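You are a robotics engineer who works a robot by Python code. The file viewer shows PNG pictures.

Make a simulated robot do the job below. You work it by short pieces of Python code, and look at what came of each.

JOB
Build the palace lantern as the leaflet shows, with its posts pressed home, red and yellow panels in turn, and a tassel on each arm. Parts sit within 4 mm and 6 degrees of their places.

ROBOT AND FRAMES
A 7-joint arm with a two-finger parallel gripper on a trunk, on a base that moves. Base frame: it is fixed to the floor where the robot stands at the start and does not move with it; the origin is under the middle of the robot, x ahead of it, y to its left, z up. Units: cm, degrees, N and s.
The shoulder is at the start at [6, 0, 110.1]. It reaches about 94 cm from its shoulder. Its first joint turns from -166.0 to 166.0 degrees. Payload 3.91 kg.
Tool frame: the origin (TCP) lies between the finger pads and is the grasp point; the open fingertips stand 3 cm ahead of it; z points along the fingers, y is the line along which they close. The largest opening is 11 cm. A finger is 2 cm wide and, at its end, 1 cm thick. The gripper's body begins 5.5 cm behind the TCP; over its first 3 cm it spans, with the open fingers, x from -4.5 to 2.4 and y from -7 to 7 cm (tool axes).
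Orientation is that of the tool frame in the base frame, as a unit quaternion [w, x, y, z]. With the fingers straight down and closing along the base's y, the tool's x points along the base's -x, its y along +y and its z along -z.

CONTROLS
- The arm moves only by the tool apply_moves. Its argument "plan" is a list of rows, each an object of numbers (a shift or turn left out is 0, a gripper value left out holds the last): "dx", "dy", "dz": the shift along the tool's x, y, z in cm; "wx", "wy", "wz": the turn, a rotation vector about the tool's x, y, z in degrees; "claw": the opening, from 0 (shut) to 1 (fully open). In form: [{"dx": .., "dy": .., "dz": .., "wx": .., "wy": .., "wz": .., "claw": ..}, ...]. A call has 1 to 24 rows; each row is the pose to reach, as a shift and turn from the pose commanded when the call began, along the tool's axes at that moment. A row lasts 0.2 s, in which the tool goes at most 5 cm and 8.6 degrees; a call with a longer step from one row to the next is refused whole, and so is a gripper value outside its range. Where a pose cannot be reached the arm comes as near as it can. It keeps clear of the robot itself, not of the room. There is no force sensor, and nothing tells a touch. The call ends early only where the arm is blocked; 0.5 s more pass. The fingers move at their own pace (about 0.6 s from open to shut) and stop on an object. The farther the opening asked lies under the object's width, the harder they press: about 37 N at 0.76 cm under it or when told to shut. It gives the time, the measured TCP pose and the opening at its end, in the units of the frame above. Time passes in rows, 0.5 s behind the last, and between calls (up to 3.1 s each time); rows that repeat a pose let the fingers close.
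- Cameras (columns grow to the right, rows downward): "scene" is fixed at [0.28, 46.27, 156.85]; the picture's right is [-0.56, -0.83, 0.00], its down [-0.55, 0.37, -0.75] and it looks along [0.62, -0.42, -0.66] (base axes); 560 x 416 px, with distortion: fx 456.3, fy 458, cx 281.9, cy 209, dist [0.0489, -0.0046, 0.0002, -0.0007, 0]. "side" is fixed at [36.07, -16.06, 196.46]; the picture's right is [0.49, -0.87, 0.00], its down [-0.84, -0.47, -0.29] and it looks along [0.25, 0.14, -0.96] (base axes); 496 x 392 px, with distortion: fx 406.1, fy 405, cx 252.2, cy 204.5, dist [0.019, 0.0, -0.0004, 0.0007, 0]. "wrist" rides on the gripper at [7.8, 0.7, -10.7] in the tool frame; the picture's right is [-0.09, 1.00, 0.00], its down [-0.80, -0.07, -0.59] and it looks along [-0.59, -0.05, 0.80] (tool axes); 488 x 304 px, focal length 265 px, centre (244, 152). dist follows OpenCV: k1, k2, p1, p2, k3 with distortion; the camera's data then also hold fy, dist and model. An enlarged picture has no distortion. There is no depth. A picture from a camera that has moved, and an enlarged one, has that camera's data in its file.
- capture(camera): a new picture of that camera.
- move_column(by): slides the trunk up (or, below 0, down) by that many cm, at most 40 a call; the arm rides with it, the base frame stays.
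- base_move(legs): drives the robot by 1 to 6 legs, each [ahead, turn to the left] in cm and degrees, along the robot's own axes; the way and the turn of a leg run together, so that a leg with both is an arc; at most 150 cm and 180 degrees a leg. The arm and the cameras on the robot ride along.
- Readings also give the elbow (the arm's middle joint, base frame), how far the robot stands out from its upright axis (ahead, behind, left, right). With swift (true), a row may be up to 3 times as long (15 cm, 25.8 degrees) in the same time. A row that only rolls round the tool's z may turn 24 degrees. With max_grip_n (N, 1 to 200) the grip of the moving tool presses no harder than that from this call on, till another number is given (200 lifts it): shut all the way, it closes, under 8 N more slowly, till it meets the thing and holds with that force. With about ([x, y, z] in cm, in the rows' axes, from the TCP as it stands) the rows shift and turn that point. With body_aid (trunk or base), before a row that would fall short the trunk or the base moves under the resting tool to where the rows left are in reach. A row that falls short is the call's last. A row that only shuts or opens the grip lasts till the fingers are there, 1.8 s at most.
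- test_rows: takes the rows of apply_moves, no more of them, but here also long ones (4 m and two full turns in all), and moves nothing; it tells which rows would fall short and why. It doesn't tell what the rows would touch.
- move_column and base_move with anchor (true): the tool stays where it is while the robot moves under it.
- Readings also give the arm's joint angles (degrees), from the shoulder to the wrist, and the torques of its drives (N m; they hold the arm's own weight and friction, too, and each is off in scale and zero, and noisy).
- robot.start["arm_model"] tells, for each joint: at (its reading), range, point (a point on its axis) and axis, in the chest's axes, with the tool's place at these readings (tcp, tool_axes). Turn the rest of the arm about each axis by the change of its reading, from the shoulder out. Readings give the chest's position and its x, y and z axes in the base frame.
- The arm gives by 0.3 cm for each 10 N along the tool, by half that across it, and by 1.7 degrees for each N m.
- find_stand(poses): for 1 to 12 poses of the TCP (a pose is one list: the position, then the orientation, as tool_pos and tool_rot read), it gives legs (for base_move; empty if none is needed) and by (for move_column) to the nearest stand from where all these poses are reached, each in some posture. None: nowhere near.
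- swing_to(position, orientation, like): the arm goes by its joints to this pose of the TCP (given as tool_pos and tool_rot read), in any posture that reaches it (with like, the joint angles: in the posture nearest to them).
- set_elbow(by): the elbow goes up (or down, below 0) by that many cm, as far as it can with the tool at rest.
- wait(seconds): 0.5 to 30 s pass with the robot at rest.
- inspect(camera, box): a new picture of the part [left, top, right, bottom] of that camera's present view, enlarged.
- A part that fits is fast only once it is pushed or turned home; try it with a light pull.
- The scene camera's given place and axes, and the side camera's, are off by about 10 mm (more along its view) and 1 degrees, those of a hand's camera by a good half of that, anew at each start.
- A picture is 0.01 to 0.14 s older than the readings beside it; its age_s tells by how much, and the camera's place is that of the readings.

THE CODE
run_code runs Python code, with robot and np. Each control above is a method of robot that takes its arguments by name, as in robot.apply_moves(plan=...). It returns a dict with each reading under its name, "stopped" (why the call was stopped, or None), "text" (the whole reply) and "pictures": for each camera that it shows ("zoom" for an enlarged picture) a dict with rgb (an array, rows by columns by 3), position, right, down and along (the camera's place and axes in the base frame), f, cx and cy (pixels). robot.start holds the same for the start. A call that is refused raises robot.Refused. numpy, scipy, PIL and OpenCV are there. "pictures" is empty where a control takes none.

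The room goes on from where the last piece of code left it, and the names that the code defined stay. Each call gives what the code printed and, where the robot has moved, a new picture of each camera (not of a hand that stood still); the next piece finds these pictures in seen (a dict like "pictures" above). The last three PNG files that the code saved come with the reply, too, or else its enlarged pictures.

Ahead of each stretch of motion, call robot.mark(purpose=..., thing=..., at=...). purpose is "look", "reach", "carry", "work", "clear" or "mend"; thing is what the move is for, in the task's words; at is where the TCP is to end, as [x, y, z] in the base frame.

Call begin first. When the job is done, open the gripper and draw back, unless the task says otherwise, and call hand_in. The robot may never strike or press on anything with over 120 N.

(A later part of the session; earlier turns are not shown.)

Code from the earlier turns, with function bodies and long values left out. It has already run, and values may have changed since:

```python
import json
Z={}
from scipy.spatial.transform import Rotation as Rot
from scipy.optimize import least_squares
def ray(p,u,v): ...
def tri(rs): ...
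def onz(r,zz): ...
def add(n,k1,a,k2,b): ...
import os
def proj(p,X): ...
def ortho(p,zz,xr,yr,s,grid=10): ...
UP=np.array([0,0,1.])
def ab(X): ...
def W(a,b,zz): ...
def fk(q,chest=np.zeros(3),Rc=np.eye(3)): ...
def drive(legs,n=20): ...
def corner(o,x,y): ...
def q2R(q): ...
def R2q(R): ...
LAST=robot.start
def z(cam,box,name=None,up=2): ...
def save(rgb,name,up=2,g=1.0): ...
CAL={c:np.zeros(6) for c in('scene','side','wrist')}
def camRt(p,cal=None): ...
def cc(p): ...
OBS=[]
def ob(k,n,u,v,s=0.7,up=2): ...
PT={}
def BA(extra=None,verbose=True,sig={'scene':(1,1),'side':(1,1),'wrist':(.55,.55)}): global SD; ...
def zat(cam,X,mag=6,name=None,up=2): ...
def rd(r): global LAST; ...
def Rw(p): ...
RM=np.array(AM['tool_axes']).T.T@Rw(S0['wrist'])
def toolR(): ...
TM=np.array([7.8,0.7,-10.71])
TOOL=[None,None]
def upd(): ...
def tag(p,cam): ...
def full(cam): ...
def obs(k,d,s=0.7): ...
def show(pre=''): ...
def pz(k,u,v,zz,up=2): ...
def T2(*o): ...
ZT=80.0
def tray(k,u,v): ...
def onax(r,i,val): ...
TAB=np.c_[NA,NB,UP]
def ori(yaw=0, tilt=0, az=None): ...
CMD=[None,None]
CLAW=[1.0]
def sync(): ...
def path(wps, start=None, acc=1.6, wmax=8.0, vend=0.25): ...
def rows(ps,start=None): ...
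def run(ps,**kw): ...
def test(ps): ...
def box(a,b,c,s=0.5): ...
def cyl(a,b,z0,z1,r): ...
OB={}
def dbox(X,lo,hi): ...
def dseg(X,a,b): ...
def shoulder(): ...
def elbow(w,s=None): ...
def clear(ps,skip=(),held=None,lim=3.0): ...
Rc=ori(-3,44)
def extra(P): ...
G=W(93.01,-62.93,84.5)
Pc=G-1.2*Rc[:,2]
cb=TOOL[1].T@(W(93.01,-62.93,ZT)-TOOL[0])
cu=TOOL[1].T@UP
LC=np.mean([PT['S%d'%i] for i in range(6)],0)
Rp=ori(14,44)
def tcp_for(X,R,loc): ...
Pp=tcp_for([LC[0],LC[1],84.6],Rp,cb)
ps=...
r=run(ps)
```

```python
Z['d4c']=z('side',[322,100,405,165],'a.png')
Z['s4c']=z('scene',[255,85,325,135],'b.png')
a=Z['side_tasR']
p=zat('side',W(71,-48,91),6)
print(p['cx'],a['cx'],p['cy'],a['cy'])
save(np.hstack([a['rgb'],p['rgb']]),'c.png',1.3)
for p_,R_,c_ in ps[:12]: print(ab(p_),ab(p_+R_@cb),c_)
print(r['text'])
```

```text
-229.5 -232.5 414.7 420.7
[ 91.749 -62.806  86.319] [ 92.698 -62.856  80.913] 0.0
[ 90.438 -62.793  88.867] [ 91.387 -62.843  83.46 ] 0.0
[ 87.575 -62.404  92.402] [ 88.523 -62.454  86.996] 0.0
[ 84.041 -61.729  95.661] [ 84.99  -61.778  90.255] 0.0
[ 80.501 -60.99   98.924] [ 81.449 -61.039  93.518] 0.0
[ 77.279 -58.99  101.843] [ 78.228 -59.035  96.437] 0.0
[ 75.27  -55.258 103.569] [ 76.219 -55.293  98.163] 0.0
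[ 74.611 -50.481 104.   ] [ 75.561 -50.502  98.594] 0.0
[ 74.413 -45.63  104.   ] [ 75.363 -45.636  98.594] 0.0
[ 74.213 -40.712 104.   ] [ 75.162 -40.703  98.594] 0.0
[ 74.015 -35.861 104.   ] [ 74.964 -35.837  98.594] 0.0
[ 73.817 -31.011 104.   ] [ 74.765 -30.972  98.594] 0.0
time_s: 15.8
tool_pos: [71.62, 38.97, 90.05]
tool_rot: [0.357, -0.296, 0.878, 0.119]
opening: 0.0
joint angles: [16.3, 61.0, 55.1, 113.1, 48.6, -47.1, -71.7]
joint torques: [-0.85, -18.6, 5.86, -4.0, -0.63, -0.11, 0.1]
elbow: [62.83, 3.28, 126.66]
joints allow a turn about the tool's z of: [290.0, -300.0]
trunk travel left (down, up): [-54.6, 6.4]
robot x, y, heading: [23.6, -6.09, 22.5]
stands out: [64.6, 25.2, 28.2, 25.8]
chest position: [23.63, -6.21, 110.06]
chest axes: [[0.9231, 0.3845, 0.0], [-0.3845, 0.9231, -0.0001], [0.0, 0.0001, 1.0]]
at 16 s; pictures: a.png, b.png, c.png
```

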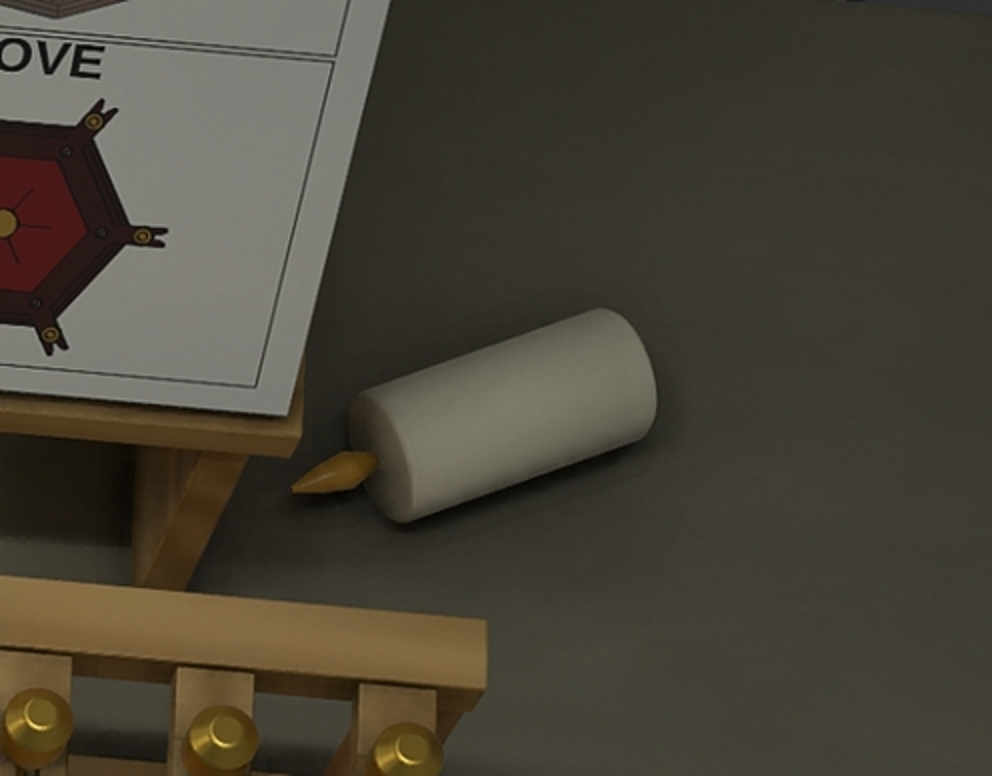

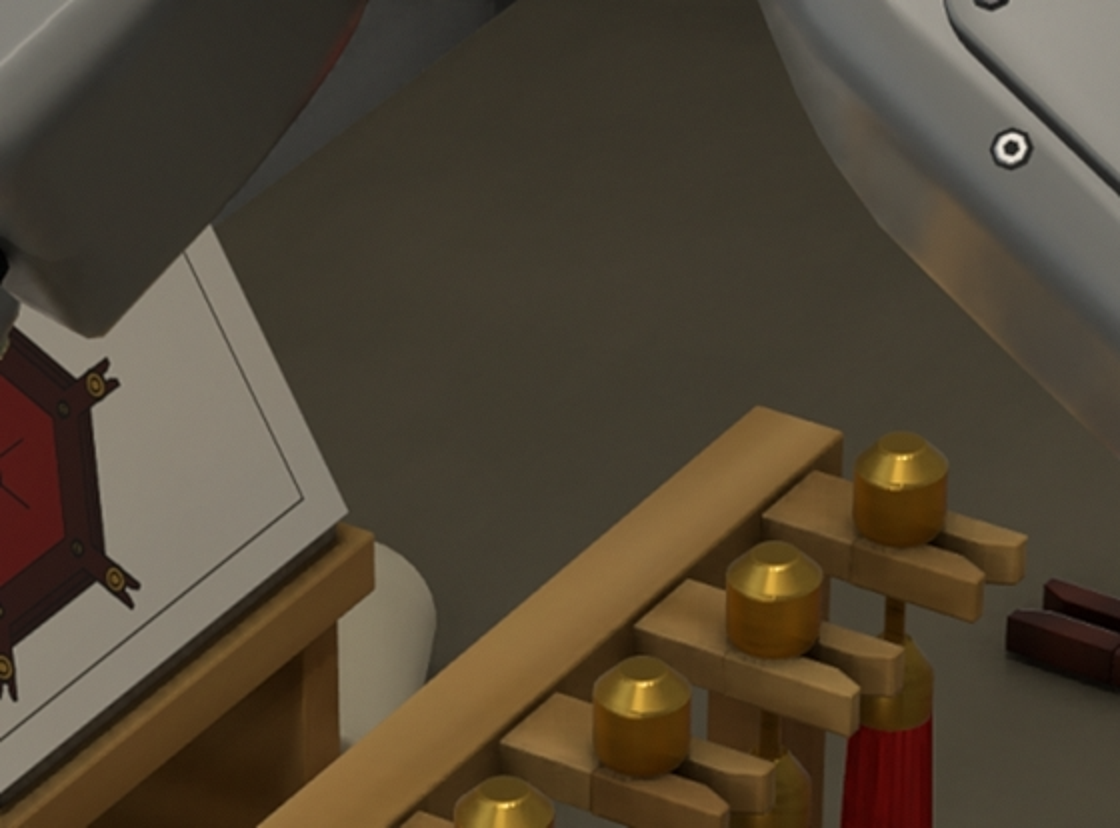

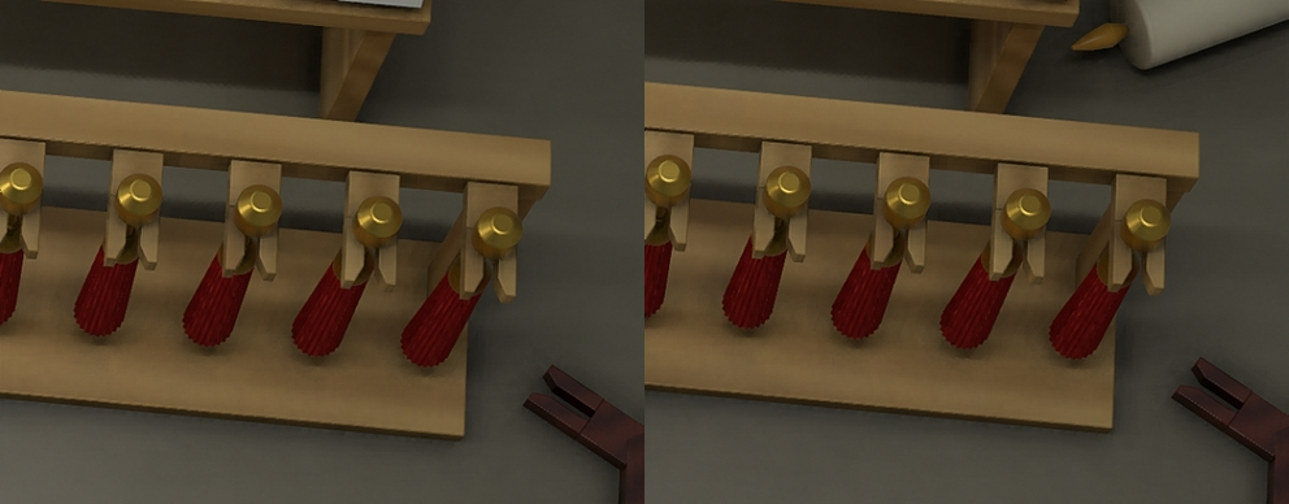

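```python
ft=pz('d4c',292,490,81.8);tc=pz('d4c',383,456,81.8)
e1=[pz('d4c',*uv,81.8) for uv in[(368,391),(598,309),(408,522),(640,441)]]
print(ft,tc,np.linalg.norm(ft-tc),e1)
dd=(e1[1]-e1[0]+e1[3]-e1[2]);dd/=np.linalg.norm(dd);print(dd,np.degrees(np.arctan2(dd[1],dd[0])))
CB=(e1[1]+e1[3])/2;print('bottom',CB,tc+dd*6.55)
CB=tc+dd*6.55
print('stand',[ab(onax((lambda o,d:(TAB.T@o,TAB.T@d))(*ray(cc(Z['d4c']),u/2,v/2)),2,zz)@TAB.T) for u,v,zz in[(301,430,90.93),(147,598,80),(186,590,80),(135,580,80)]])
Z['w4s']=z('wrist',[0,40,120,215],'a.png')
def dist_all(p,R,c,names):
    w=p-20.5*R[:,2];e,d=elbow(w);h=c*5.515;best=(99,)
    for n in names:
        Xw=OB[n]@TAB.T;Xw=Xw[np.linalg.norm(Xw-p,axis=1)<45];Y=(Xw-p)@R;Ya=Y.copy();Ya[:,1]=abs(Ya[:,1])
        if not len(Y): continue
        D={'fing':np.minimum(dbox(Ya,(-1,h,0.5),(1,h+1,3)),dbox(Ya,(-1.2,h,-5.5),(1.2,h+1.6,0.5))).min(),
           'body':np.minimum(dbox(Y,(-2.4,-6.1,-10.5),(2.4,6.1,-5.5)),dbox(Y,(-4.5,-2,-11),(0,2,-7))).min(),
           'cam':np.linalg.norm(Y-[8.4,.6,-11.9],axis=1).min()-2.2,
           'flange':dseg(Y,np.array([0,0,-13.]),np.array([0,0,-20.])).min()-4.6,
           'wrist':np.linalg.norm(Xw-w,axis=1).min()-6.5,'fore':dseg(Xw,w,e).min()-5.3}
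        for k,v in D.items():
            if v<best[0]: best=(round(float(v),2),n,k)
    return best,round(d,1)
OB['stand']=np.r_[box((80.6,98),(-51.6,-8.9),(90,91),1),box((82,97),(-50.6,-9.5),(80,90),1)]
dW=TAB@dd
def lie(al,ph,s=3.7,tip=1.8,sgn=1):
    n=np.cross(UP,dW)   # horizontal, away from robot
    dn=-UP*np.cos(np.radians(ph))+n*np.sin(np.radians(ph))
    zt=dn*np.cos(np.radians(al))+dW*np.sin(np.radians(al))
    xt=sgn*(dW*np.cos(np.radians(al))-dn*np.sin(np.radians(al)))
    R=np.c_[xt,np.cross(zt,xt),zt];G=TAB@CB-dW*s
    p=G-tip*zt
    return p,R
for al in(20,25,30,35):
    for ph in(0,10,20,25):
        p,R=lie(al,ph)
        low=min((p+R@[x,y,3])[2] for x in(-1,1) for y in(-3.3,3.3))
        print(al,ph,dist_all(p,R,.42,['leaflet','stand','rack','T5']),'low %.2f'%low)
```

```text
[ 83.954 -53.471  81.8  ] [ 85.154 -55.799  81.8  ] 2.6188336255675013 [array([ 86.984, -55.365,  81.8  ]), array([ 89.948, -61.321,  81.8  ]), array([ 83.336, -56.488,  81.8  ]), array([ 86.231, -62.451,  81.8  ])]
[ 0.441 -0.897  0.   ] -63.821937644998144
bottom [ 88.089 -61.886  81.8  ] [ 88.043 -61.677  81.8  ]
stand [array([ 80.971, -51.732,  90.93 ]), array([ 81.39 , -50.159,  80.   ]), array([ 81.716, -51.167,  80.   ]), array([ 81.873, -49.827,  80.   ])]
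20 0 ((-2.64, 'leaflet', 'flange'), np.float64(68.7)) low 80.33
20 10 ((-0.88, 'leaflet', 'flange'), np.float64(66.9)) low 79.78
20 20 ((0.07, 'stand', 'body'), np.float64(65.4)) low 79.29
20 25 ((-0.82, 'rack', 'flange'), np.float64(64.7)) low 79.07
25 0 ((-3.58, 'leaflet', 'flange'), np.float64(67.3)) low 80.29
25 10 ((-1.81, 'leaflet', 'flange'), np.float64(65.5)) low 79.74
25 20 ((-0.3, 'rack', 'flange'), np.float64(64.0)) low 79.25
25 25 ((-1.42, 'rack', 'flange'), np.float64(63.4)) low 79.04
30 0 ((-4.4, 'leaflet', 'flange'), np.float64(65.9)) low 80.26
30 10 ((-2.59, 'leaflet', 'flange'), np.float64(64.2)) low 79.71
30 20 ((-0.91, 'leaflet', 'flange'), np.float64(62.8)) low 79.22
30 25 ((-2.0, 'rack', 'flange'), np.float64(62.2)) low 79.01
35 0 ((-4.47, 'leaflet', 'flange'), np.float64(64.7)) low 80.24
35 10 ((-3.07, 'leaflet', 'flange'), np.float64(63.1)) low 79.69
35 20 ((-1.69, 'stand', 'flange'), np.float64(61.7)) low 79.21
35 25 ((-2.6, 'rack', 'flange'), np.float64(61.1)) low 78.99
at 16 s; pictures: a.png
```

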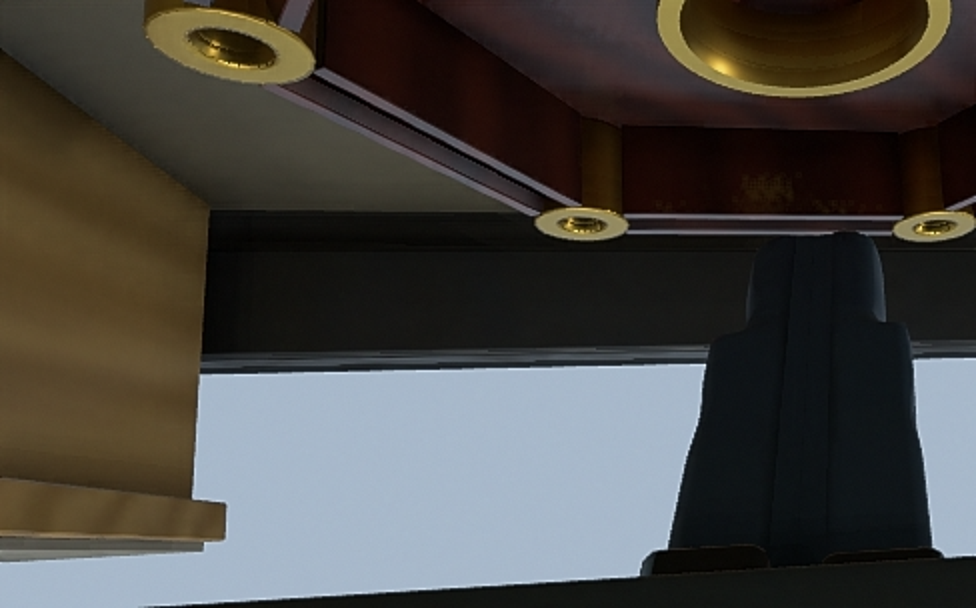

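```python
obs('w4',dict(S0=(244,331),S5=(567,333),S4=(876,205)),0.8);obs('w4s',dict(S1=(230,47)),1.0)
def ring_fit(k,pts,zz):
    X=np.array([pz(k,u,v,zz)[:2] for u,v in pts]);s=least_squares(lambda c:np.linalg.norm(X-c[:2],axis=1)-c[2],np.r_[X.mean(0),1]);return s.x,s.fun
BA(extra);show('S')
print(ring_fit('w4',[(314,141),(582,136),(450,64),(447,216)],83.5))
for al in(6,9,12,15):
    for ph in(8,12,16):
        p,R=lie(al,ph,2.6,2.15)
        low=min((p+R@[x,y,3])[2] for x in(-1,1) for y in(-3.1,3.1))
        print(al,ph,dist_all(p,R,.42,['leaflet','stand','rack','T5']),'low %.2f'%low)
def chestT(r=None):
    r=r or LAST;return np.array(r['chest position']),np.array(r['chest axes']).T
def iksim(ps,q0,start=None,sub=4,lam=0.0,w=np.ones(7),k0=0,qr=None):
    q=np.array(q0,float);c,Rc_=chestT();out=[];pp,Rr=start or CMD
    for p,R,_ in ps:
        rv=Rot.from_matrix(R@Rr.T).as_rotvec()
        for s in range(1,sub+1):
            pt=pp+(p-pp)*s/sub;Rt=Rot.from_rotvec(rv*s/sub).as_matrix()@Rr
            for it in range(2):
                t,Rq,pts,axs=fk(q,c,Rc_)
                J=np.array([np.r_[np.cross(a,t-x)/100,a] for a,x in zip(axs,pts)]).T*w
                e=np.r_[(pt-t)/100,Rot.from_matrix(Rt@Rq.T).as_rotvec()]
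                Ji=J.T@np.linalg.inv(J@J.T+1e-6*np.eye(6));dq=Ji@e
                if k0 and it==0: dq+=(np.eye(7)-Ji@J)@(k0*np.radians(qr-q))
                q+=np.degrees(dq*w)
        pp,Rr=p,R;out.append(q.copy())
    return np.array(out)
st=[Pc+W(0,0.08,0.1),Rc]
print(iksim(ps,[45.3,78.9,13.5,40.9,31.7,31.1,-67.6],st)[[3,6,9,12,15,22]].round(1))
```

```text
scene [-0.516 -0.422 -0.483 -0.275 -0.109  0.673] +- [0.172 0.115 0.055 0.067 0.096 0.041]
side [0.547 0.27  0.33  0.107 0.094 0.283] +- [0.155 0.242 0.096 0.128 0.076 0.061]
wrist [ 0.4   -0.156 -0.057  0.022  0.218  0.053] +- [0.019 0.068 0.066 0.104 0.073 0.067]
rms 0.4727133050531664 [('w1t', 'T4', [2.9, 1.5])]
S0 [89.639  3.066 84.568] [0.073 0.054 0.065]
S1 [82.227 -1.12  84.57 ] [0.066 0.047 0.065]
S2 [74.882  3.19  84.559] [0.061 0.052 0.066]
S3 [74.946 11.667 84.562] [0.063 0.057 0.066]
S4 [82.349 15.877 84.566] [0.064 0.061 0.064]
S5 [89.706 11.566 84.569] [0.073 0.06  0.065]
S6 [82.304  7.356 83.713] [0.072 0.056 0.08 ]
(array([82.861,  7.467,  2.503]), array([-0.015, -0.014,  0.017,  0.012]))
6 8 ((2.14, 'leaflet', 'wrist'), np.float64(72.6)) low 80.43
6 12 ((2.8, 'stand', 'body'), np.float64(71.9)) low 80.23
6 16 ((3.1, 'stand', 'body'), np.float64(71.3)) low 80.03
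9 8 ((1.5, 'leaflet', 'wrist'), np.float64(71.5)) low 80.38
9 12 ((2.37, 'stand', 'body'), np.float64(70.9)) low 80.18
9 16 ((2.62, 'stand', 'body'), np.float64(70.2)) low 79.99
12 8 ((0.94, 'leaflet', 'wrist'), np.float64(70.5)) low 80.34
12 12 ((1.88, 'leaflet', 'body'), np.float64(69.9)) low 80.14
12 16 ((2.15, 'stand', 'body'), np.float64(69.2)) low 79.95
15 8 ((0.49, 'leaflet', 'wrist'), np.float64(69.6)) low 80.30
15 12 ((1.31, 'leaflet', 'flange'), np.float64(68.9)) low 80.10
15 16 ((1.55, 'leaflet', 'body'), np.float64(68.3)) low 79.91
[[ 55.6  57.5  20.   70.7  34.3  25.6 -75. ]
 [ 67.9  38.4  29.5  97.2  39.5  21.2 -81.6]
 [ 73.6  30.8  47.3 118.2  48.4   5.6 -86.4]
 [ 73.   30.   65.4 131.1  52.4 -12.1 -81.1]
 [ 53.5  32.7  68.8 133.8  58.  -28.7 -73.9]
 [ 16.1  61.2  55.  112.5  48.9 -46.3 -72.4]]
at 16 s; pictures: none, as the robot has not moved
```

```python
POSE={}
def camRt(p,cal=None,pose=None):
    c=(cal or CAL)[p['cam']];R=Rw(p);t=np.array(p['position'])
    if p['cam']=='wrist':
        e=(POSE if pose is None else pose).get(p['t'])
        if e is not None:
            dR=Rot.from_rotvec(np.radians(e[3:])).as_matrix();t=p['tp']+e[:3]+dR@(t-p['tp']);R=dR@R
    return R@Rot.from_rotvec(np.radians(c[3:])).as_matrix(),t+R@c[:3]
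def toolRt(p,pose=None):
    e=(POSE if pose is None else pose).get(p['t'])
    if e is None: return p['tR'],p['tp']
    return Rot.from_rotvec(np.radians(e[3:])).as_matrix()@p['tR'],p['tp']+e[:3]
def BA(extra=None,verbose=True,sig={'scene':(1,1),'side':(1,1),'wrist':(.55,.55)},ps_=(.05,.05)):
    names=sorted({o[3] for o in OBS});idx={n:i for i,n in enumerate(names)}
    for n in names:
        if n not in PT:
            rs=[]
            for k,u,v,m,s in OBS:
                if m==n:
                    o,d=ray(cc(Z[k]),u,v)
                    if n.startswith('t:'): o,d=Z[k]['tR'].T@(o-Z[k]['tp']),Z[k]['tR'].T@d
                    rs.append((o,d))
            PT[n]=tri(rs)[0]
    cams=list(CAL);keys=sorted({o[0] for o in OBS})
    ts=sorted({Z[o[0]]['t'] for o in OBS if Z[o[0]]['cam']=='wrist' or o[3].startswith('t:')});n0=18+6*len(ts)
    G_={k:[i for i,o in enumerate(OBS) if o[0]==k] for k in keys}
    UV=np.array([o[1:3] for o in OBS]);SG=np.array([o[4] for o in OBS]);ID=np.array([idx[o[3]] for o in OBS]);TT=np.array([o[3].startswith('t:') for o in OBS])
    def res(x,split=False):
        cal={c:x[6*i:6*i+6] for i,c in enumerate(cams)};P=x[n0:].reshape(-1,3);E=x[18:n0].reshape(-1,6);pose=dict(zip(ts,E))
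        r=np.zeros((len(OBS),2))
        for k in keys:
            p=Z[k];g=G_[k];X=P[ID[g]].copy();m=TT[g]
            if m.any(): R,t=toolRt(p,pose);X[m]=X[m]@R.T+t
            R,t=camRt(p,cal,pose);y=(X-t)@R
            r[g]=(np.array([p['cx'],p['cy']])+p['f']*y[:,:2]/y[:,2:]-UV[g])/SG[g,None]
        if split: return r
        r=list(r.ravel())+list((E[:,:3]/ps_[0]).ravel())+list((E[:,3:]/ps_[1]).ravel())
        for c in cams: r+=list(cal[c][:3]/sig[c][0])+list(cal[c][3:]/sig[c][1])
        if extra: r+=list(extra(lambda n:P[idx[n]]))
        return np.array(r)
    x0=np.r_[np.concatenate([CAL[c] for c in cams]),np.concatenate([POSE.get(t,np.zeros(6)) for t in ts]),np.concatenate([PT[n] for n in names])]
    s=least_squares(res,x0,loss='soft_l1',f_scale=2,max_nfev=25,x_scale='jac')
    for i,c in enumerate(cams): CAL[c]=s.x[6*i:6*i+6]
    for i,t in enumerate(ts): POSE[t]=s.x[18+6*i:24+6*i]
    for n in names: PT[n]=s.x[n0:].reshape(-1,3)[idx[n]]
    sd=np.sqrt(np.diag(np.linalg.pinv(s.jac.T@s.jac)));r=res(s.x,True)
    if verbose:
        for i,c in enumerate(cams): print(c,CAL[c],'+-',sd[6*i:6*i+6])
        print('rms',np.sqrt((r**2).mean()),[(o[0],o[3],x.round(1).tolist()) for o,x in zip(OBS,r) if abs(x).max()>2.5])
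        print({t:POSE[t].round(2).tolist() for t in ts[-8:]})
    global SD;SD={n:sd[n0:].reshape(-1,3)[idx[n]] for n in names}
extra2=extra
def extra(P):
    r=extra2(P);S=np.array([P('S%d'%i) for i in range(6)])[:,:2];c=S.mean(0);zc=(S[:,0]-c[0])+1j*(S[:,1]-c[1])
    u=zc*np.exp(1j*np.pi/3*np.arange(6));d=u-u.mean()
    return r+list(d.real/.01)+list(d.imag/.01)+list((P('S6')[:2]-c)/.01)
BA(extra);show('S');show('R');show('rk');show('T')
def rows(ps,start=None):
    p0,R0=start or CMD;out=[];last=CLAW[0];fin=ps[-1][2]
    for j,(p,R,c) in enumerate(ps):
        d=R0.T@(p-p0);w=np.degrees(Rot.from_matrix(R0.T@R).as_rotvec())
        row=dict(dx=float(d[0]),dy=float(d[1]),dz=float(d[2]),wx=float(w[0]),wy=float(w[1]),wz=float(w[2]))
        steady=j==len(ps)-1 or abs(ps[j+1][2]-c)<1e-6
        k=j
        while k<len(ps)-1 and abs(ps[k+1][2]-ps[k][2])>1e-6: k+=1
        tgt=ps[k][2]
        if abs(tgt-last)>1e-4:
            if abs(c-tgt)<.04 and abs(c-last)>1e-6: row['claw']=last=round(tgt,4)
            elif abs(c-last)>=.04: row['claw']=last=round(c,4)
        out.append(row)
    return out
def clear(ps,skip=(),held=None,lim=2.5,q0=None,start=None):
    out={};dm=[];Q=iksim(ps,LAST['joint angles'] if q0 is None else q0,start);c0,Rc0=chestT()
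    for j,(p,R,c) in enumerate(ps):
        w=p-20.5*R[:,2];e=fk(Q[j],c0,Rc0)[2][3];d=np.linalg.norm(w-shoulder());dm.append(d);h=c*5.515
        for n,X in OB.items():
            if n in skip: continue
            Xw=X@TAB.T;Y=(Xw-p)@R;Ya=Y.copy();Ya[:,1]=abs(Ya[:,1])
            D={'fing':np.minimum(dbox(Ya,(-1,h,0.3),(1,h+1,3)),dbox(Ya,(-1.2,h,-5.5),(1.2,h+1.55,0.3))).min(),
               'body':np.minimum(dbox(Y,(-2.4,-6.1,-10.5),(2.4,6.1,-5.5)),dbox(Y,(-4.5,-2,-11),(0,2,-7))).min(),
               'cam':np.linalg.norm(Y-[8.4,.6,-11.9],axis=1).min()-2.3,
               'flange':dseg(Y,np.array([0,0,-13.]),np.array([0,0,-20.])).min()-4.6,
               'wrist':np.linalg.norm(Xw-w,axis=1).min()-6.5,'fore':dseg(Xw,w,e).min()-5.3,'elbow':np.linalg.norm(Xw-e,axis=1).min()-8.5,'upper':dseg(Xw,shoulder(),e).min()-7}
            if held is not None:
                for hh in (held if isinstance(held,list) else [held]): D['held']=min(D.get('held',99),dseg(Y,hh[0],hh[1]).min()-hh[2])
            for k,v in D.items():
                if v<lim and v<out.get((n,k),(99,))[0]: out[(n,k)]=(round(float(v),2),j)
    print(len(ps),'rows, reach %.1f..%.1f'%(min(dm),max(dm)),out)
    print('  q end',Q[-1].round(0),'min',Q.min(0).round(0),'max',Q.max(0).round(0),'maxstep',abs(np.diff(Q,axis=0)).max(0).round(0) if len(Q)>1 else '','elbow',ab(e).round(0))
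    return Q
ft=pz('d4c',292,490,81.8);tc=pz('d4c',383,456,81.8);CB=tc+dd*6.55;print(ft,tc,CB)
pL,RL=lie(9,12,2.8,2.15)
pre=pL-6*RL[:,2]
ps=path([dict(p=W(74,0,101),R=ori(25,32,0),r=8,c=.2),dict(p=W(72,-30,105),R=ori(70,18,-20),r=12,c=.5),dict(p=W(78,-59,103),R=RL,r=9,c=.5),dict(p=pL-13*RL[:,2]+W(0,-1,0),r=4),dict(p=pre,v=3)])
Q=clear(ps+path([dict(p=pL)],[pre,RL])[:0])
```

```text
scene [-0.52  -0.518 -0.487 -0.298 -0.102  0.61 ] +- [0.172 0.15  0.102 0.08  0.096 0.059]
side [0.565 0.118 0.254 0.039 0.095 0.241] +- [0.186 0.229 0.127 0.123 0.091 0.073]
wrist [ 0.389 -0.09  -0.081  0.026  0.255  0.025] +- [0.021 0.072 0.082 0.113 0.093 0.078]
rms 0.43036747754172977 [('w1t', 'T4', [3.2, 1.5])]
{0.0: [0.04, 0.02, 0.03, 0.01, 0.01, -0.0], 4.9: [-0.03, -0.03, 0.01, -0.01, -0.01, -0.01], 7.8: [0.0, -0.0, 0.0, -0.0, -0.0, -0.0], 15.8: [-0.02, 0.01, -0.04, -0.0, 0.01, 0.0]}
S0 [89.596  3.07  84.611] [0.091 0.076 0.093]
S1 [82.207 -1.13  84.608] [0.085 0.068 0.092]
S2 [74.87   3.166 84.597] [0.079 0.071 0.093]
S3 [74.924 11.661 84.601] [0.079 0.079 0.093]
S4 [82.313 15.868 84.604] [0.084 0.085 0.093]
S5 [89.65  11.569 84.613] [0.09  0.084 0.093]
S6 [82.26   7.364 83.768] [0.084 0.076 0.098]
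R0 [ 72.055 -70.561  80.979] [0.139 0.076 0.126]
R1 [ 59.112 -77.612  80.975] [0.134 0.086 0.127]
R2 [ 55.046 -70.145  80.977] [0.12  0.079 0.125]
R3 [ 59.462 -62.892  80.973] [0.117 0.069 0.125]
R4 [ 67.95  -63.086  80.98 ] [0.126 0.068 0.125]
R5 [ 67.646 -77.831  80.958] [0.16  0.108 0.188]
rkL [ 68.525 -30.708  80.557] [0.13  0.083 0.278]
rkR [ 68.366 -55.628  80.675] [0.119 0.066 0.127]
T0 [ 71.377 -32.686  94.603] [0.088 0.052 0.095]
T1 [ 71.369 -36.909  94.599] [0.089 0.051 0.095]
T2 [ 71.33  -41.09   94.597] [0.091 0.052 0.095]
T3 [ 71.311 -45.279  94.596] [0.094 0.054 0.096]
T4 [ 71.255 -49.473  94.593] [0.098 0.059 0.096]
T5 [ 71.256 -53.652  94.595] [0.099 0.057 0.096]
[ 83.782 -53.46   81.8  ] [ 84.971 -55.784  81.8  ] [ 87.861 -61.662  81.8  ]
23 rows, reach 40.8..68.9 {('leaflet', 'body'): (2.04, 22)}
  q end [  61.   82.   71.   52.  109.  -65. -308.] min [  16.   32.   55.   52.   51.  -71. -308.] max [ 78.  82.  78. 124. 116. -35. -74.] maxstep [ 9.  8.  4. 11. 13.  4. 18.] elbow [ 46. -47. 114.]
at 16 s; pictures: none, as the robot has not moved
```

```python
def ikpost(p,R,q0,qpref,n=200):
    q=np.array(q0,float);c,Rc_=chestT()
    for it in range(n):
        t,Rq,pts,axs=fk(q,c,Rc_)
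        J=np.array([np.r_[np.cross(a,t-x)/100,a] for a,x in zip(axs,pts)]).T
        e=np.r_[(p-t)/100,Rot.from_matrix(R@Rq.T).as_rotvec()]
        Ji=J.T@np.linalg.inv(J@J.T+1e-4*np.eye(6));dq=Ji@e*.5
        if it<n-20: dq+=(np.eye(7)-Ji@J)@np.r_[0,0,np.radians(qpref-q[2])*.3,0,0,0,0]
        q+=np.degrees(np.clip(dq,-.2,.2))
    return q,np.linalg.norm(e)
print(ikpost(pL,RL,[35,80,0,30,0,60,-150],0))
print(ikpost(pre,RL,[35,80,0,30,0,60,-150],0))
for y1,t1,y2,t2 in[(14,0,40,0),(0,0,0,0),(14,10,14,0),(14,-10,60,0),(-20,0,60,0)]:
    ps=path([dict(p=W(74,4,102),R=ori(y1,t1),r=8,c=.2),dict(p=W(72,-30,105),R=ori(y2,t2),r=12,c=.5),dict(p=W(78,-59,103),R=RL,r=9,c=.5),dict(p=pL-13*RL[:,2]+W(0,-1,0),r=4),dict(p=pre,v=3),dict(p=pL)])
    Q=clear(ps)
```

```text
(array([  36.512,   74.162,    0.   ,   43.903,    8.776,   48.805, -157.76 ]), np.float64(8.118951435507578e-16))
(array([  37.085,   65.443,    0.   ,   52.31 ,    8.901,   49.191, -158.36 ]), np.float64(3.5831613897837176e-16))
29 rows, reach 46.9..70.5 {('leaflet', 'body'): (2.15, 27), ('stand', 'body'): (2.17, 27), ('leaflet', 'flange'): (2.49, 28)}
  q end [  57.   91.   79.   44.   98.  -66. -310.] min [  16.   51.   55.   44.   54.  -78. -310.] max [ 75.  91.  85. 112. 127. -40. -76.] maxstep [ 7.  5.  5.  7. 20.  8. 16.] elbow [ 48. -46. 109.]
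33 rows, reach 47.0..70.5 {('leaflet', 'body'): (2.15, 31), ('stand', 'body'): (2.17, 31), ('leaflet', 'flange'): (2.49, 32)}
  q end [  57.   91.   79.   44.   98.  -66. -310.] min [  16.   49.   55.   44.   54.  -77. -310.] max [ 75.  91.  85. 112. 128. -42. -75.] maxstep [ 7.  5.  4.  7. 18.  8. 13.] elbow [ 48. -46. 108.]
31 rows, reach 46.8..70.5 {('leaflet', 'body'): (2.15, 29), ('stand', 'body'): (2.17, 29), ('leaflet', 'flange'): (2.49, 30)}
  q end [  57.   91.   77.   44.  100.  -66. -310.] min [  16.   47.   55.   44.   53.  -76. -310.] max [ 75.  91.  84. 113. 127. -40. -75.] maxstep [ 7.  5.  6.  7. 21.  8. 16.] elbow [ 48. -46. 109.]
28 rows, reach 47.1..70.5 {('leaflet', 'body'): (2.15, 26), ('stand', 'body'): (2.17, 26), ('leaflet', 'flange'): (2.49, 27)}
  q end [  57.   92.   80.   44.   97.  -67. -310.] min [  16.   53.   55.   44.   55.  -81. -310.] max [ 75.  92.  87. 112. 131. -40. -76.] maxstep [ 7.  5.  4.  8. 19.  9. 16.] elbow [ 48. -46. 108.]
30 rows, reach 47.0..70.5 {('leaflet', 'body'): (2.15, 28), ('stand', 'body'): (2.17, 28), ('leaflet', 'flange'): (2.49, 29)}
  q end [  58.   93.   84.   44.   93.  -69. -310.] min [  16.   52.   55.   44.   55.  -85. -310.] max [ 75.  93.  91. 112. 125. -45. -74.] maxstep [ 6.  4.  4.  8. 14.  6. 14.] elbow [ 48. -46. 108.]
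at 16 s; pictures: none, as the robot has not moved
```

```python
def clearq(Q,c,skip=(),held=None,lim=6):
    c0,Rc0=chestT();out={};zmin=999
    for j,q in enumerate(Q):
        p,R,pts,_=fk(q,c0,Rc0);e=pts[3];w=pts[5];h=c*5.515;zmin=min(zmin,p[2])
        for n,X in OB.items():
            if n in skip: continue
            Xw=X@TAB.T;Y=(Xw-p)@R;Ya=Y.copy();Ya[:,1]=abs(Ya[:,1])
            D={'fing':dbox(Ya,(-1.2,h,-5.5),(1.2,h+1.55,3)).min(),
               'body':np.minimum(dbox(Y,(-2.4,-6.1,-10.5),(2.4,6.1,-5.5)),dbox(Y,(-4.5,-2,-11),(0,2,-7))).min(),
               'cam':np.linalg.norm(Y-[8.4,.6,-11.9],axis=1).min()-2.3,
               'wrist':np.linalg.norm(Xw-w,axis=1).min()-6.5,'fore':dseg(Xw,w,e).min()-5.3,'elbow':np.linalg.norm(Xw-e,axis=1).min()-8.5}
            if held is not None: D['held']=dseg(Y,held[0],held[1]).min()-held[2]
            for k,v in D.items():
                if v<lim and v<out.get((n,k),(99,))[0]: out[(n,k)]=(round(float(v),2),j)
    print('zmin',zmin,out);print([ab(fk(q,c0,Rc0)[0]).round(0).tolist() for q in Q[::4]])
ps=path([dict(p=W(78,6,96),r=5,c=.2),dict(p=W(70,0,106),R=ori(14,30),c=.5)])
Q=clear(ps)
pA=W(75,-62,102);qA,e=ikpost(pA,RL,[35,60,0,60,0,60,-150],0);print(qA,e)
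clearq(np.linspace(Q[-1],qA,25),.5)
psB=path([dict(p=pL-11*RL[:,2]+W(0,-1,0),r=5),dict(p=pre,v=3),dict(p=pL)],[pA,RL])
psB=[(a,b,.5) for a,b,c in psB]
Q=clear(psB,q0=qA,start=[pA,RL])
```

```text
8 rows, reach 39.6..46.4 {}
  q end [  43.   31.   78.  127.  106.  -36. -110.] min [  17.   31.   56.  114.   50.  -46. -110.] max [ 43.  60.  78. 127. 106. -34. -72.] maxstep [ 6.  7.  5.  4. 14.  5. 12.] elbow [ 42. -26. 142.]
[  44.694   47.419    0.      67.296   10.525   53.34  -166.326] 2.3767751830230936e-16
zmin 101.91834852166019 {('leaflet', 'fing'): (0.0, 7), ('leaflet', 'body'): (2.34, 15), ('wall', 'fing'): (4.37, 13), ('rack', 'fing'): (5.03, 22)}
[[70.0, -0.0, 106.0], [81.0, -6.0, 108.0], [89.0, -15.0, 109.0], [92.0, -26.0, 108.0], [91.0, -38.0, 106.0], [85.0, -50.0, 103.0], [75.0, -62.0, 102.0]]
9 rows, reach 65.2..70.5 {('leaflet', 'body'): (2.15, 7), ('stand', 'body'): (2.17, 7), ('leaflet', 'flange'): (2.49, 8)}
  q end [  36.   74.   -1.   44.   10.   49. -158.] min [  36.   48.   -1.   44.   10.   49. -166.] max [  44.   74.   -0.   67.   10.   53. -158.] maxstep [2. 5. 0. 5. 0. 2. 2.] elbow [ 55. -38. 117.]
at 16 s; pictures: none, as the robot has not moved
```

```python
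c0,Rc0=chestT()
for j3 in (30,15,5,0,-5):
    q1,e=ikpost(CMD[0],CMD[1],LAST['joint angles'],j3);print(j3,q1.round(0),ab(fk(q1,c0,Rc0)[2][3]).round(1))
    ps=path([dict(p=W(74,3,101),R=ori(20,15),r=8,c=.2),dict(p=W(70,-30,105),R=ori(65,0),r=12,c=.5),dict(p=W(78,-60,102),R=RL,r=9,c=.5),dict(p=pL-12*RL[:,2]+W(0,-1,0),r=4),dict(p=pre,v=3),dict(p=pL)])
    Q=clear(ps,q0=q1)
```

```text
30 [ -1.  48.  30. 113.  43. -31. -49.] [ 55.5 -13.1 133.1]
25 rows, reach 46.3..70.5 {('leaflet', 'body'): (2.15, 23), ('stand', 'body'): (2.17, 23), ('leaflet', 'flange'): (2.49, 24)}
  q end [  55.   85.   61.   44.  116.  -60. -313.] min [ -10.   32.   16.   44.   47.  -66. -313.] max [ 72.  85.  67. 114. 144. -12. -51.] maxstep [18.  7. 21.  9. 51. 14. 49.] elbow [ 49. -45. 112.]
15 [-13.  44.  15. 113.  34. -25. -33.] [ 53.5  -8.1 134.7]
25 rows, reach 46.3..70.5 {('leaflet', 'body'): (2.15, 23), ('stand', 'body'): (2.17, 23), ('leaflet', 'flange'): (2.49, 24)}
  q end [  31.   75.  -15.   44.   27.   51. -165.] min [ -47.   23.  -37.   44.   20.  -22. -169.] max [ 32.  75.  14. 114.  51.  55. -34.] maxstep [18.  7. 23.  9.  9. 19. 11.] elbow [ 57. -36. 116.]
5 [-21.  43.   5. 113.  26. -22. -19.] [ 52.1  -5.  135.1]
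25 rows, reach 46.3..70.5 {('leaflet', 'body'): (2.15, 23), ('stand', 'body'): (2.17, 23), ('leaflet', 'flange'): (2.49, 24)}
  q end [  35.   74.   -5.   44.   15.   49. -160.] min [ -38.   21.  -23.   44.   12.  -19. -164.] max [ 37.  74.   4. 114.  32.  54. -20.] maxstep [ 8.  7. 11.  9.  5. 15. 11.] elbow [ 56. -37. 117.]
0 [-25.  43.   0. 113.  21. -21. -12.] [ 51.4  -3.4 135.1]
25 rows, reach 46.3..70.5 {('leaflet', 'body'): (2.15, 23), ('stand', 'body'): (2.17, 23), ('leaflet', 'flange'): (2.49, 24)}
  q end [  37.   74.    0.   44.    8.   49. -158.] min [ -34.   20.  -16.   44.    7.  -18. -161.] max [ 40.  74.   1. 114.  22.  53. -13.] maxstep [ 6.  7.  6.  9.  3. 14. 11.] elbow [ 55. -38. 117.]
-5 [-29.  43.  -5. 113.  15. -20.  -4.] [ 50.7  -1.9 135.1]
25 rows, reach 46.3..70.5 {('leaflet', 'body'): (2.15, 23), ('stand', 'body'): (2.17, 23), ('leaflet', 'flange'): (2.49, 24)}
  q end [  39.   74.    7.   44.    1.   49. -154.] min [ -30.   20.   -9.   44.    1.  -17. -157.] max [ 44.  74.   8. 114.  14.  53.  -4.] maxstep [ 7.  7.  3.  9.  2. 13. 12.] elbow [ 54. -39. 117.]
at 16 s; pictures: none, as the robot has not moved
```

```python
robot.mark(purpose='mend',thing='candle',at=pL.tolist())
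r=rd(robot.set_elbow(by=8.4));upd();print(ab(r['elbow']),ab(TOOL[0]-CMD[0]))
sync()
ps=path([dict(p=W(74,3,101),R=ori(20,15),r=8,c=.2,v=4.9),dict(p=W(70,-30,105),R=ori(65,0),r=12,c=.5,v=4.9),dict(p=W(78,-60,102),R=RL,r=9,c=.5,v=4.9),dict(p=pL-12*RL[:,2]+W(0,-1,0),r=4),dict(p=pre,v=3)],wmax=8.4)
Q=clear(ps);test(ps)
```

```text
t 17.2 tcp(ab) [81.438  7.111 89.86 ] open 0.0 q [-8.2, 45.4, 21.3, 113.1, 38.5, -27.9, -39.5] chest [ 19.182 -15.168 110.1  ] stopped None
[ 54.505  -9.975 134.09 ] [ 0.067 -0.217  0.045]
23 rows, reach 46.3..68.8 {('leaflet', 'body'): (2.04, 22)}
  q end [  28.   67.  -22.   52.   34.   52. -169.] min [ -54.   26.  -47.   52.   25.  -25. -172.] max [ 29.  67.  20. 114.  67.  56. -42.] maxstep [27.  6. 35. 10. 17. 23. 14.] elbow [ 56. -34. 122.]
23 rows: every row is in reach
at 17 s; pictures: scene, wrist, side
```

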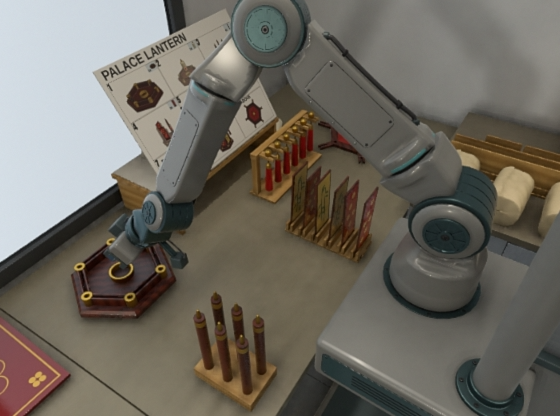

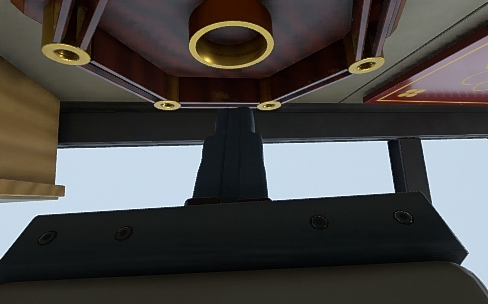

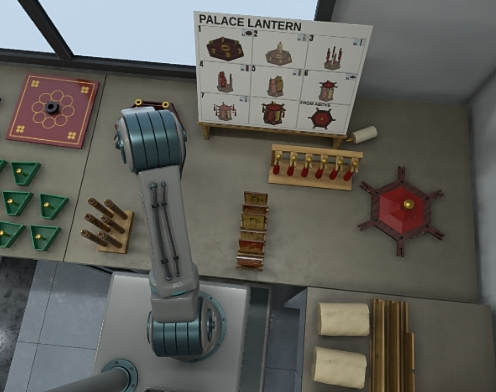

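```python
best=[]
for yw in(14,25):
  for t1,az in[(15,20),(20,0),(20,-20),(20,40),(20,60),(25,50),(20,80),(30,60),(30,40)]:
    ps=path([dict(p=W(75,5,100),R=ori(yw,t1,az),r=8,c=.2,v=4.9),dict(p=W(70,-30,105),R=ori(65,0),r=12,c=.5,v=4.9),dict(p=W(78,-60,102),R=RL,r=9,c=.5,v=4.9),dict(p=pL-12*RL[:,2]+W(0,-1,0),r=4),dict(p=pre,v=3)],wmax=8.4)
    Q=iksim(ps,LAST['joint angles'],sub=2);print(yw,t1,az,len(ps),Q[-1].round(0),abs(np.diff(Q,axis=0)).max(0).round(0),Q[:,6].min().round(0))
```

```text
14 15 20 23 [  25.   68.  -29.   52.   41.   54. -172.] [42.  6. 55. 10. 23. 35. 15.] -175.0
14 20 0 23 [  24.   69.  -32.   52.   44.   55. -174.] [35. 12. 50. 10. 12. 36. 11.] -177.0
14 20 -20 23 [  43.   66.   13.   52.  173.  -49. -331.] [ 23.   6.  27.  10. 107.  13. 100.] -333.0
14 20 40 23 [  30.   66.  -17.   52.   29.   51. -167.] [22.  6. 29. 10. 14. 23. 12.] -170.0
14 20 60 23 [  32.   66.  -12.   52.   23.   51. -165.] [16.  7. 23. 10. 10. 21. 12.] -167.0
14 25 50 23 [  34.   66.   -7.   52.   17.   50. -162.] [10.  7. 16. 10.  9. 18. 12.] -164.0
14 20 80 24 [  33.   66.  -10.   52.   21.   50. -164.] [14.  6. 20. 10.  8. 19. 12.] -166.0
14 30 60 23 [  40.   66.    7.   52.    0.   49. -154.] [ 5.  7.  6. 10.  6. 15. 11.] -156.0
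14 30 40 22 [  37.   65.   -1.   52.   10.   49. -159.] [ 7.  7. 14. 10.  7. 18. 12.] -161.0
25 15 20 23 [  27.   67.  -25.   52.   37.   53. -171.] [33.  6. 43. 10. 17. 28. 12.] -174.0
25 20 0 23 [  26.   68.  -27.   52.   39.   54. -171.] [38.  6. 48. 10. 14. 28. 11.] -174.0
25 20 -20 23 [ -119.   998.  4211.    52. -2231.   785. -4088.] [ 499.  779. 3272.   86. 1482. 1553. 3347.] -4089.0
25 20 40 23 [  31.   66.  -15.   52.   26.   51. -166.] [17.  6. 22. 10. 11. 20. 12.] -169.0
25 20 60 23 [  33.   66.   -9.   52.   19.   50. -163.] [12.  7. 17. 10.  7. 19. 12.] -166.0
25 25 50 23 [  36.   65.   -3.   52.   13.   49. -160.] [ 7.  6. 12. 10.  7. 16. 11.] -162.0
25 20 80 24 [  34.   66.   -7.   52.   16.   50. -162.] [10.  6. 15. 10.  6. 17. 12.] -164.0
25 30 60 23 [  42.   66.   11.   52.   -4.   49. -152.] [ 5.  7.  3. 10.  5. 14. 11.] -154.0
25 30 40 23 [  38.   65.    3.   52.    6.   49. -157.] [ 6.  7. 10. 10.  6. 16. 11.] -159.0
at 17 s; pictures: none, as the robot has not moved
```

```python
ps=path([dict(p=W(75,5,100),R=ori(25,28,50),r=8,c=.2,v=4.9),dict(p=W(70,-30,105),R=ori(65,0),r=12,c=.5,v=4.9),dict(p=W(78,-60,102),R=RL,r=9,c=.5,v=4.9),dict(p=pL-12*RL[:,2]+W(0,-1,0),r=4),dict(p=pre,v=3)],wmax=8.4)
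Q=clear(ps)
robot.mark(purpose='mend',thing='candle',at=pL.tolist())
r=run(ps)
Z['w5']=z('wrist',[110,20,380,190],'a.png')
Z['s5']=zat('scene',TOOL[0]+TOOL[1]@[0,0,-8],4,'b.png')
```

```text
23 rows, reach 45.6..68.8 {('leaflet', 'body'): (2.04, 22)}
  q end [  39.   65.    4.   52.    4.   49. -156.] min [ -12.   21.   -8.   52.    4.  -25. -158.] max [ 43.  65.  21. 115.  43.  53. -41.] maxstep [ 6.  6.  8. 10.  6. 15. 11.] elbow [ 53. -38. 122.]
t 22.3 tcp(ab) [ 84.955 -58.625  89.61 ] open 5.49 q [39.8, 66.1, 7.1, 51.6, 0.5, 49.3, -154.4] chest [ 19.22  -15.206 110.18 ] stopped None
  cam-tcp [ 85.034 -58.387  89.461] err [ 0.473  0.357 -0.213] rot err [ 0.047 -0.003  0.39 ] tq [-0.58, -28.33, -0.12, -8.08, 0.18, -0.26, 0.08]
at 22 s; pictures: scene, wrist, side, a.png, b.png
```

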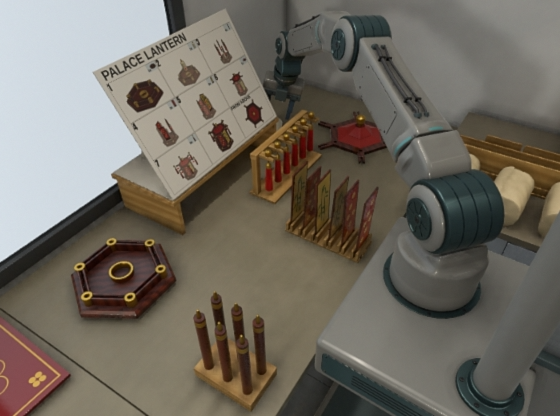

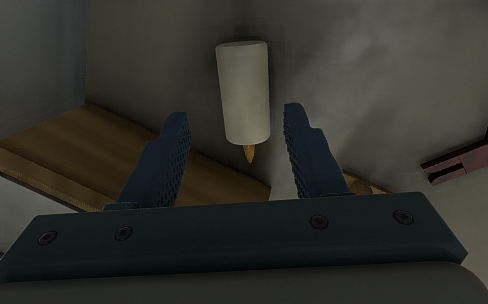

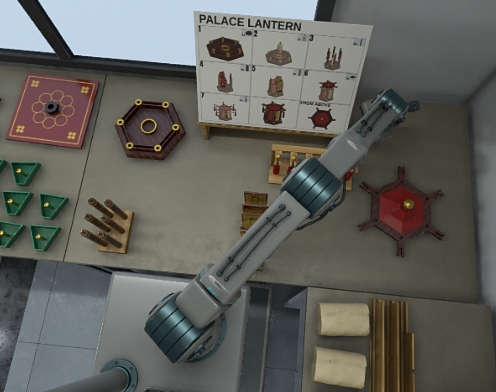

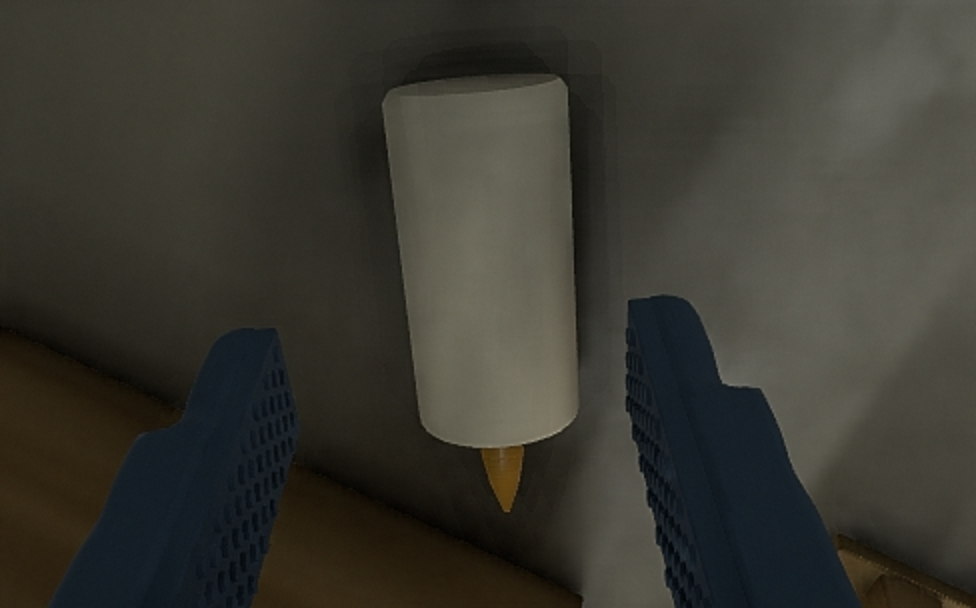

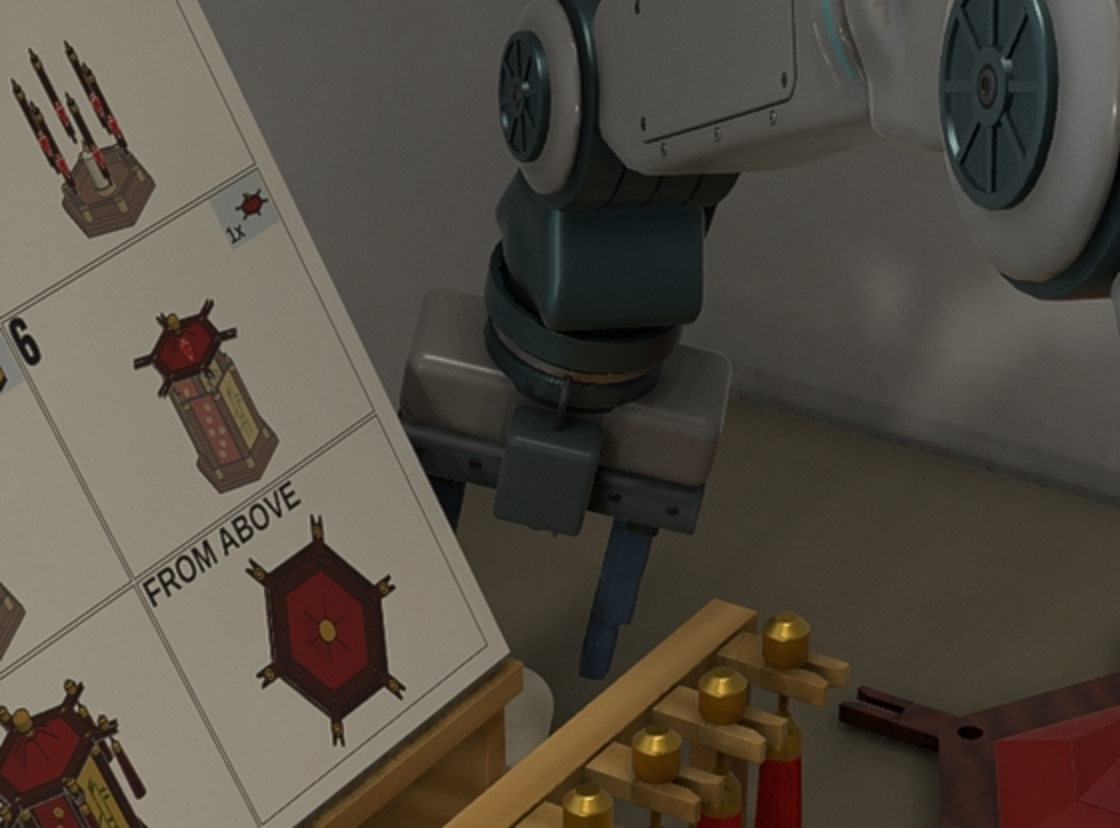

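```python
print(T2(('w5',507,512),('d4c',292,490)))
print([pz('w5',*uv,81.85) for uv in[(384,103),(568,88),(421,421),(578,408)]])
print(ab(pL),CB,tc)
print(sorted(os.listdir('pics'))[-30:])
```

```text
(array([ 83.739, -53.417,  81.941]), array([0.029, 0.029]))
[array([ 89.463, -60.802,  81.85 ]), array([ 86.223, -62.472,  81.85 ]), array([ 86.456, -54.613,  81.85 ]), array([ 83.361, -56.571,  81.85 ])]
[ 86.081 -59.042  83.877] [ 87.861 -61.662  81.8  ] [ 84.971 -55.784  81.8  ]
['073_wrist.json', '073_wrist.png', '074_zoom.json', '074_zoom.png', '075_zoom.json', '075_zoom.png', '076_zoom.json', '076_zoom.png', '077_zoom.json', '077_zoom.png', '079_wrist.json', '079_wrist.png', '081_scene.json', '081_scene.png', '081_side.json', '081_side.png', '081_wrist.json', '081_wrist.png', '083_wrist.json', '083_wrist.png', '084_zoom.json', '084_zoom.png', '085_zoom.json', '085_zoom.png', '086_scene.json', '086_scene.png', '086_side.json', '086_side.png', '086_wrist.json', '086_wrist.png']
at 22 s; pictures: none, as the robot has not moved
```

```python
j=json.load(open('pics/079_wrist.json'));j={k:np.array(v) for k,v in j.items()}
Rs_=Rw(j)@RM.T;ts_=j['position']-Rs_@TM;print(ab(ts_-Pp))
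D=Rp@Rs_.T
CMD[0]=Pp+D@(CMD[0]-ts_);CMD[1]=D@CMD[1]
print('err now',ab(TOOL[0]-CMD[0]),TAB.T@np.degrees(Rot.from_matrix(TOOL[1]@CMD[1].T).as_rotvec()))
LOG=[]
def run(ps,**kw):
    k=int(np.ceil(len(ps)/24));m=int(np.ceil(len(ps)/k))
    for i in range(0,len(ps),m):
        part=ps[i:i+m];r=robot.apply_moves(plan=rows(part),**kw)
        CMD[0],CMD[1],CLAW[0]=part[-1][0].copy(),part[-1][1].copy(),part[-1][2]
        global LAST;LAST=r;upd()
        er=TAB.T@np.degrees(Rot.from_matrix(TOOL[1]@CMD[1].T).as_rotvec())
        LOG.append((CMD[0].copy(),CMD[1].copy(),TOOL[0].copy(),TOOL[1].copy(),r))
        print('t',r['time_s'],'tcp',ab(TOOL[0]).round(2),'(rd',ab(r['tool_pos']).round(2),') open',r['opening'],'err',ab(TOOL[0]-CMD[0]).round(2),'rot',er.round(2),'\n   q',r['joint angles'],'tq',r['joint torques'],'chest z',r['chest position'][2])
        if r['stopped']: print(r['text']);raise RuntimeError('stopped')
    return r
def grip(ps,c): return ps+[(ps[-1][0],ps[-1][1],c)]
tgt=pL+UP*.12
ps=grip(path([dict(p=tgt-2.5*RL[:,2],R=RL,c=.45,r=1),dict(p=tgt,v=2)]),0.0)
Q=clear(ps)
r=run(ps,max_grip_n=200)
Z['w6']=z('wrist',[110,20,380,190],'a.png')
```

```text
[ 0.067 -0.217  0.045]
err now [-0.065  0.109 -0.072] [-0.025 -0.227 -0.138]
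5 rows, reach 69.3..70.5 {('leaflet', 'body'): (1.96, 0), ('stand', 'body'): (2.18, 3), ('leaflet', 'flange'): (2.5, 4)}
  q end [  39.   74.    7.   44.    0.   48. -154.] min [  39.   67.    7.   44.    0.   48. -154.] max [  40.   74.    7.   50.    0.   49. -154.] maxstep [0. 3. 0. 3. 0. 1. 0.] elbow [ 54. -39. 117.]
t 24.0 tcp [ 85.95 -59.21  83.88] (rd [ 85.92 -59.32  84.05] ) open 3.43 err [-0.13 -0.17 -0.12] rot [ 0.04  0.16 -0.14] 
   q [39.3, 74.1, 7.2, 44.1, 0.0, 48.7, -154.1] tq [-0.65, -28.1, -0.11, -8.67, 0.1, -0.24, 0.08] chest z 110.18
at 24 s; pictures: scene, wrist, side, a.png
```

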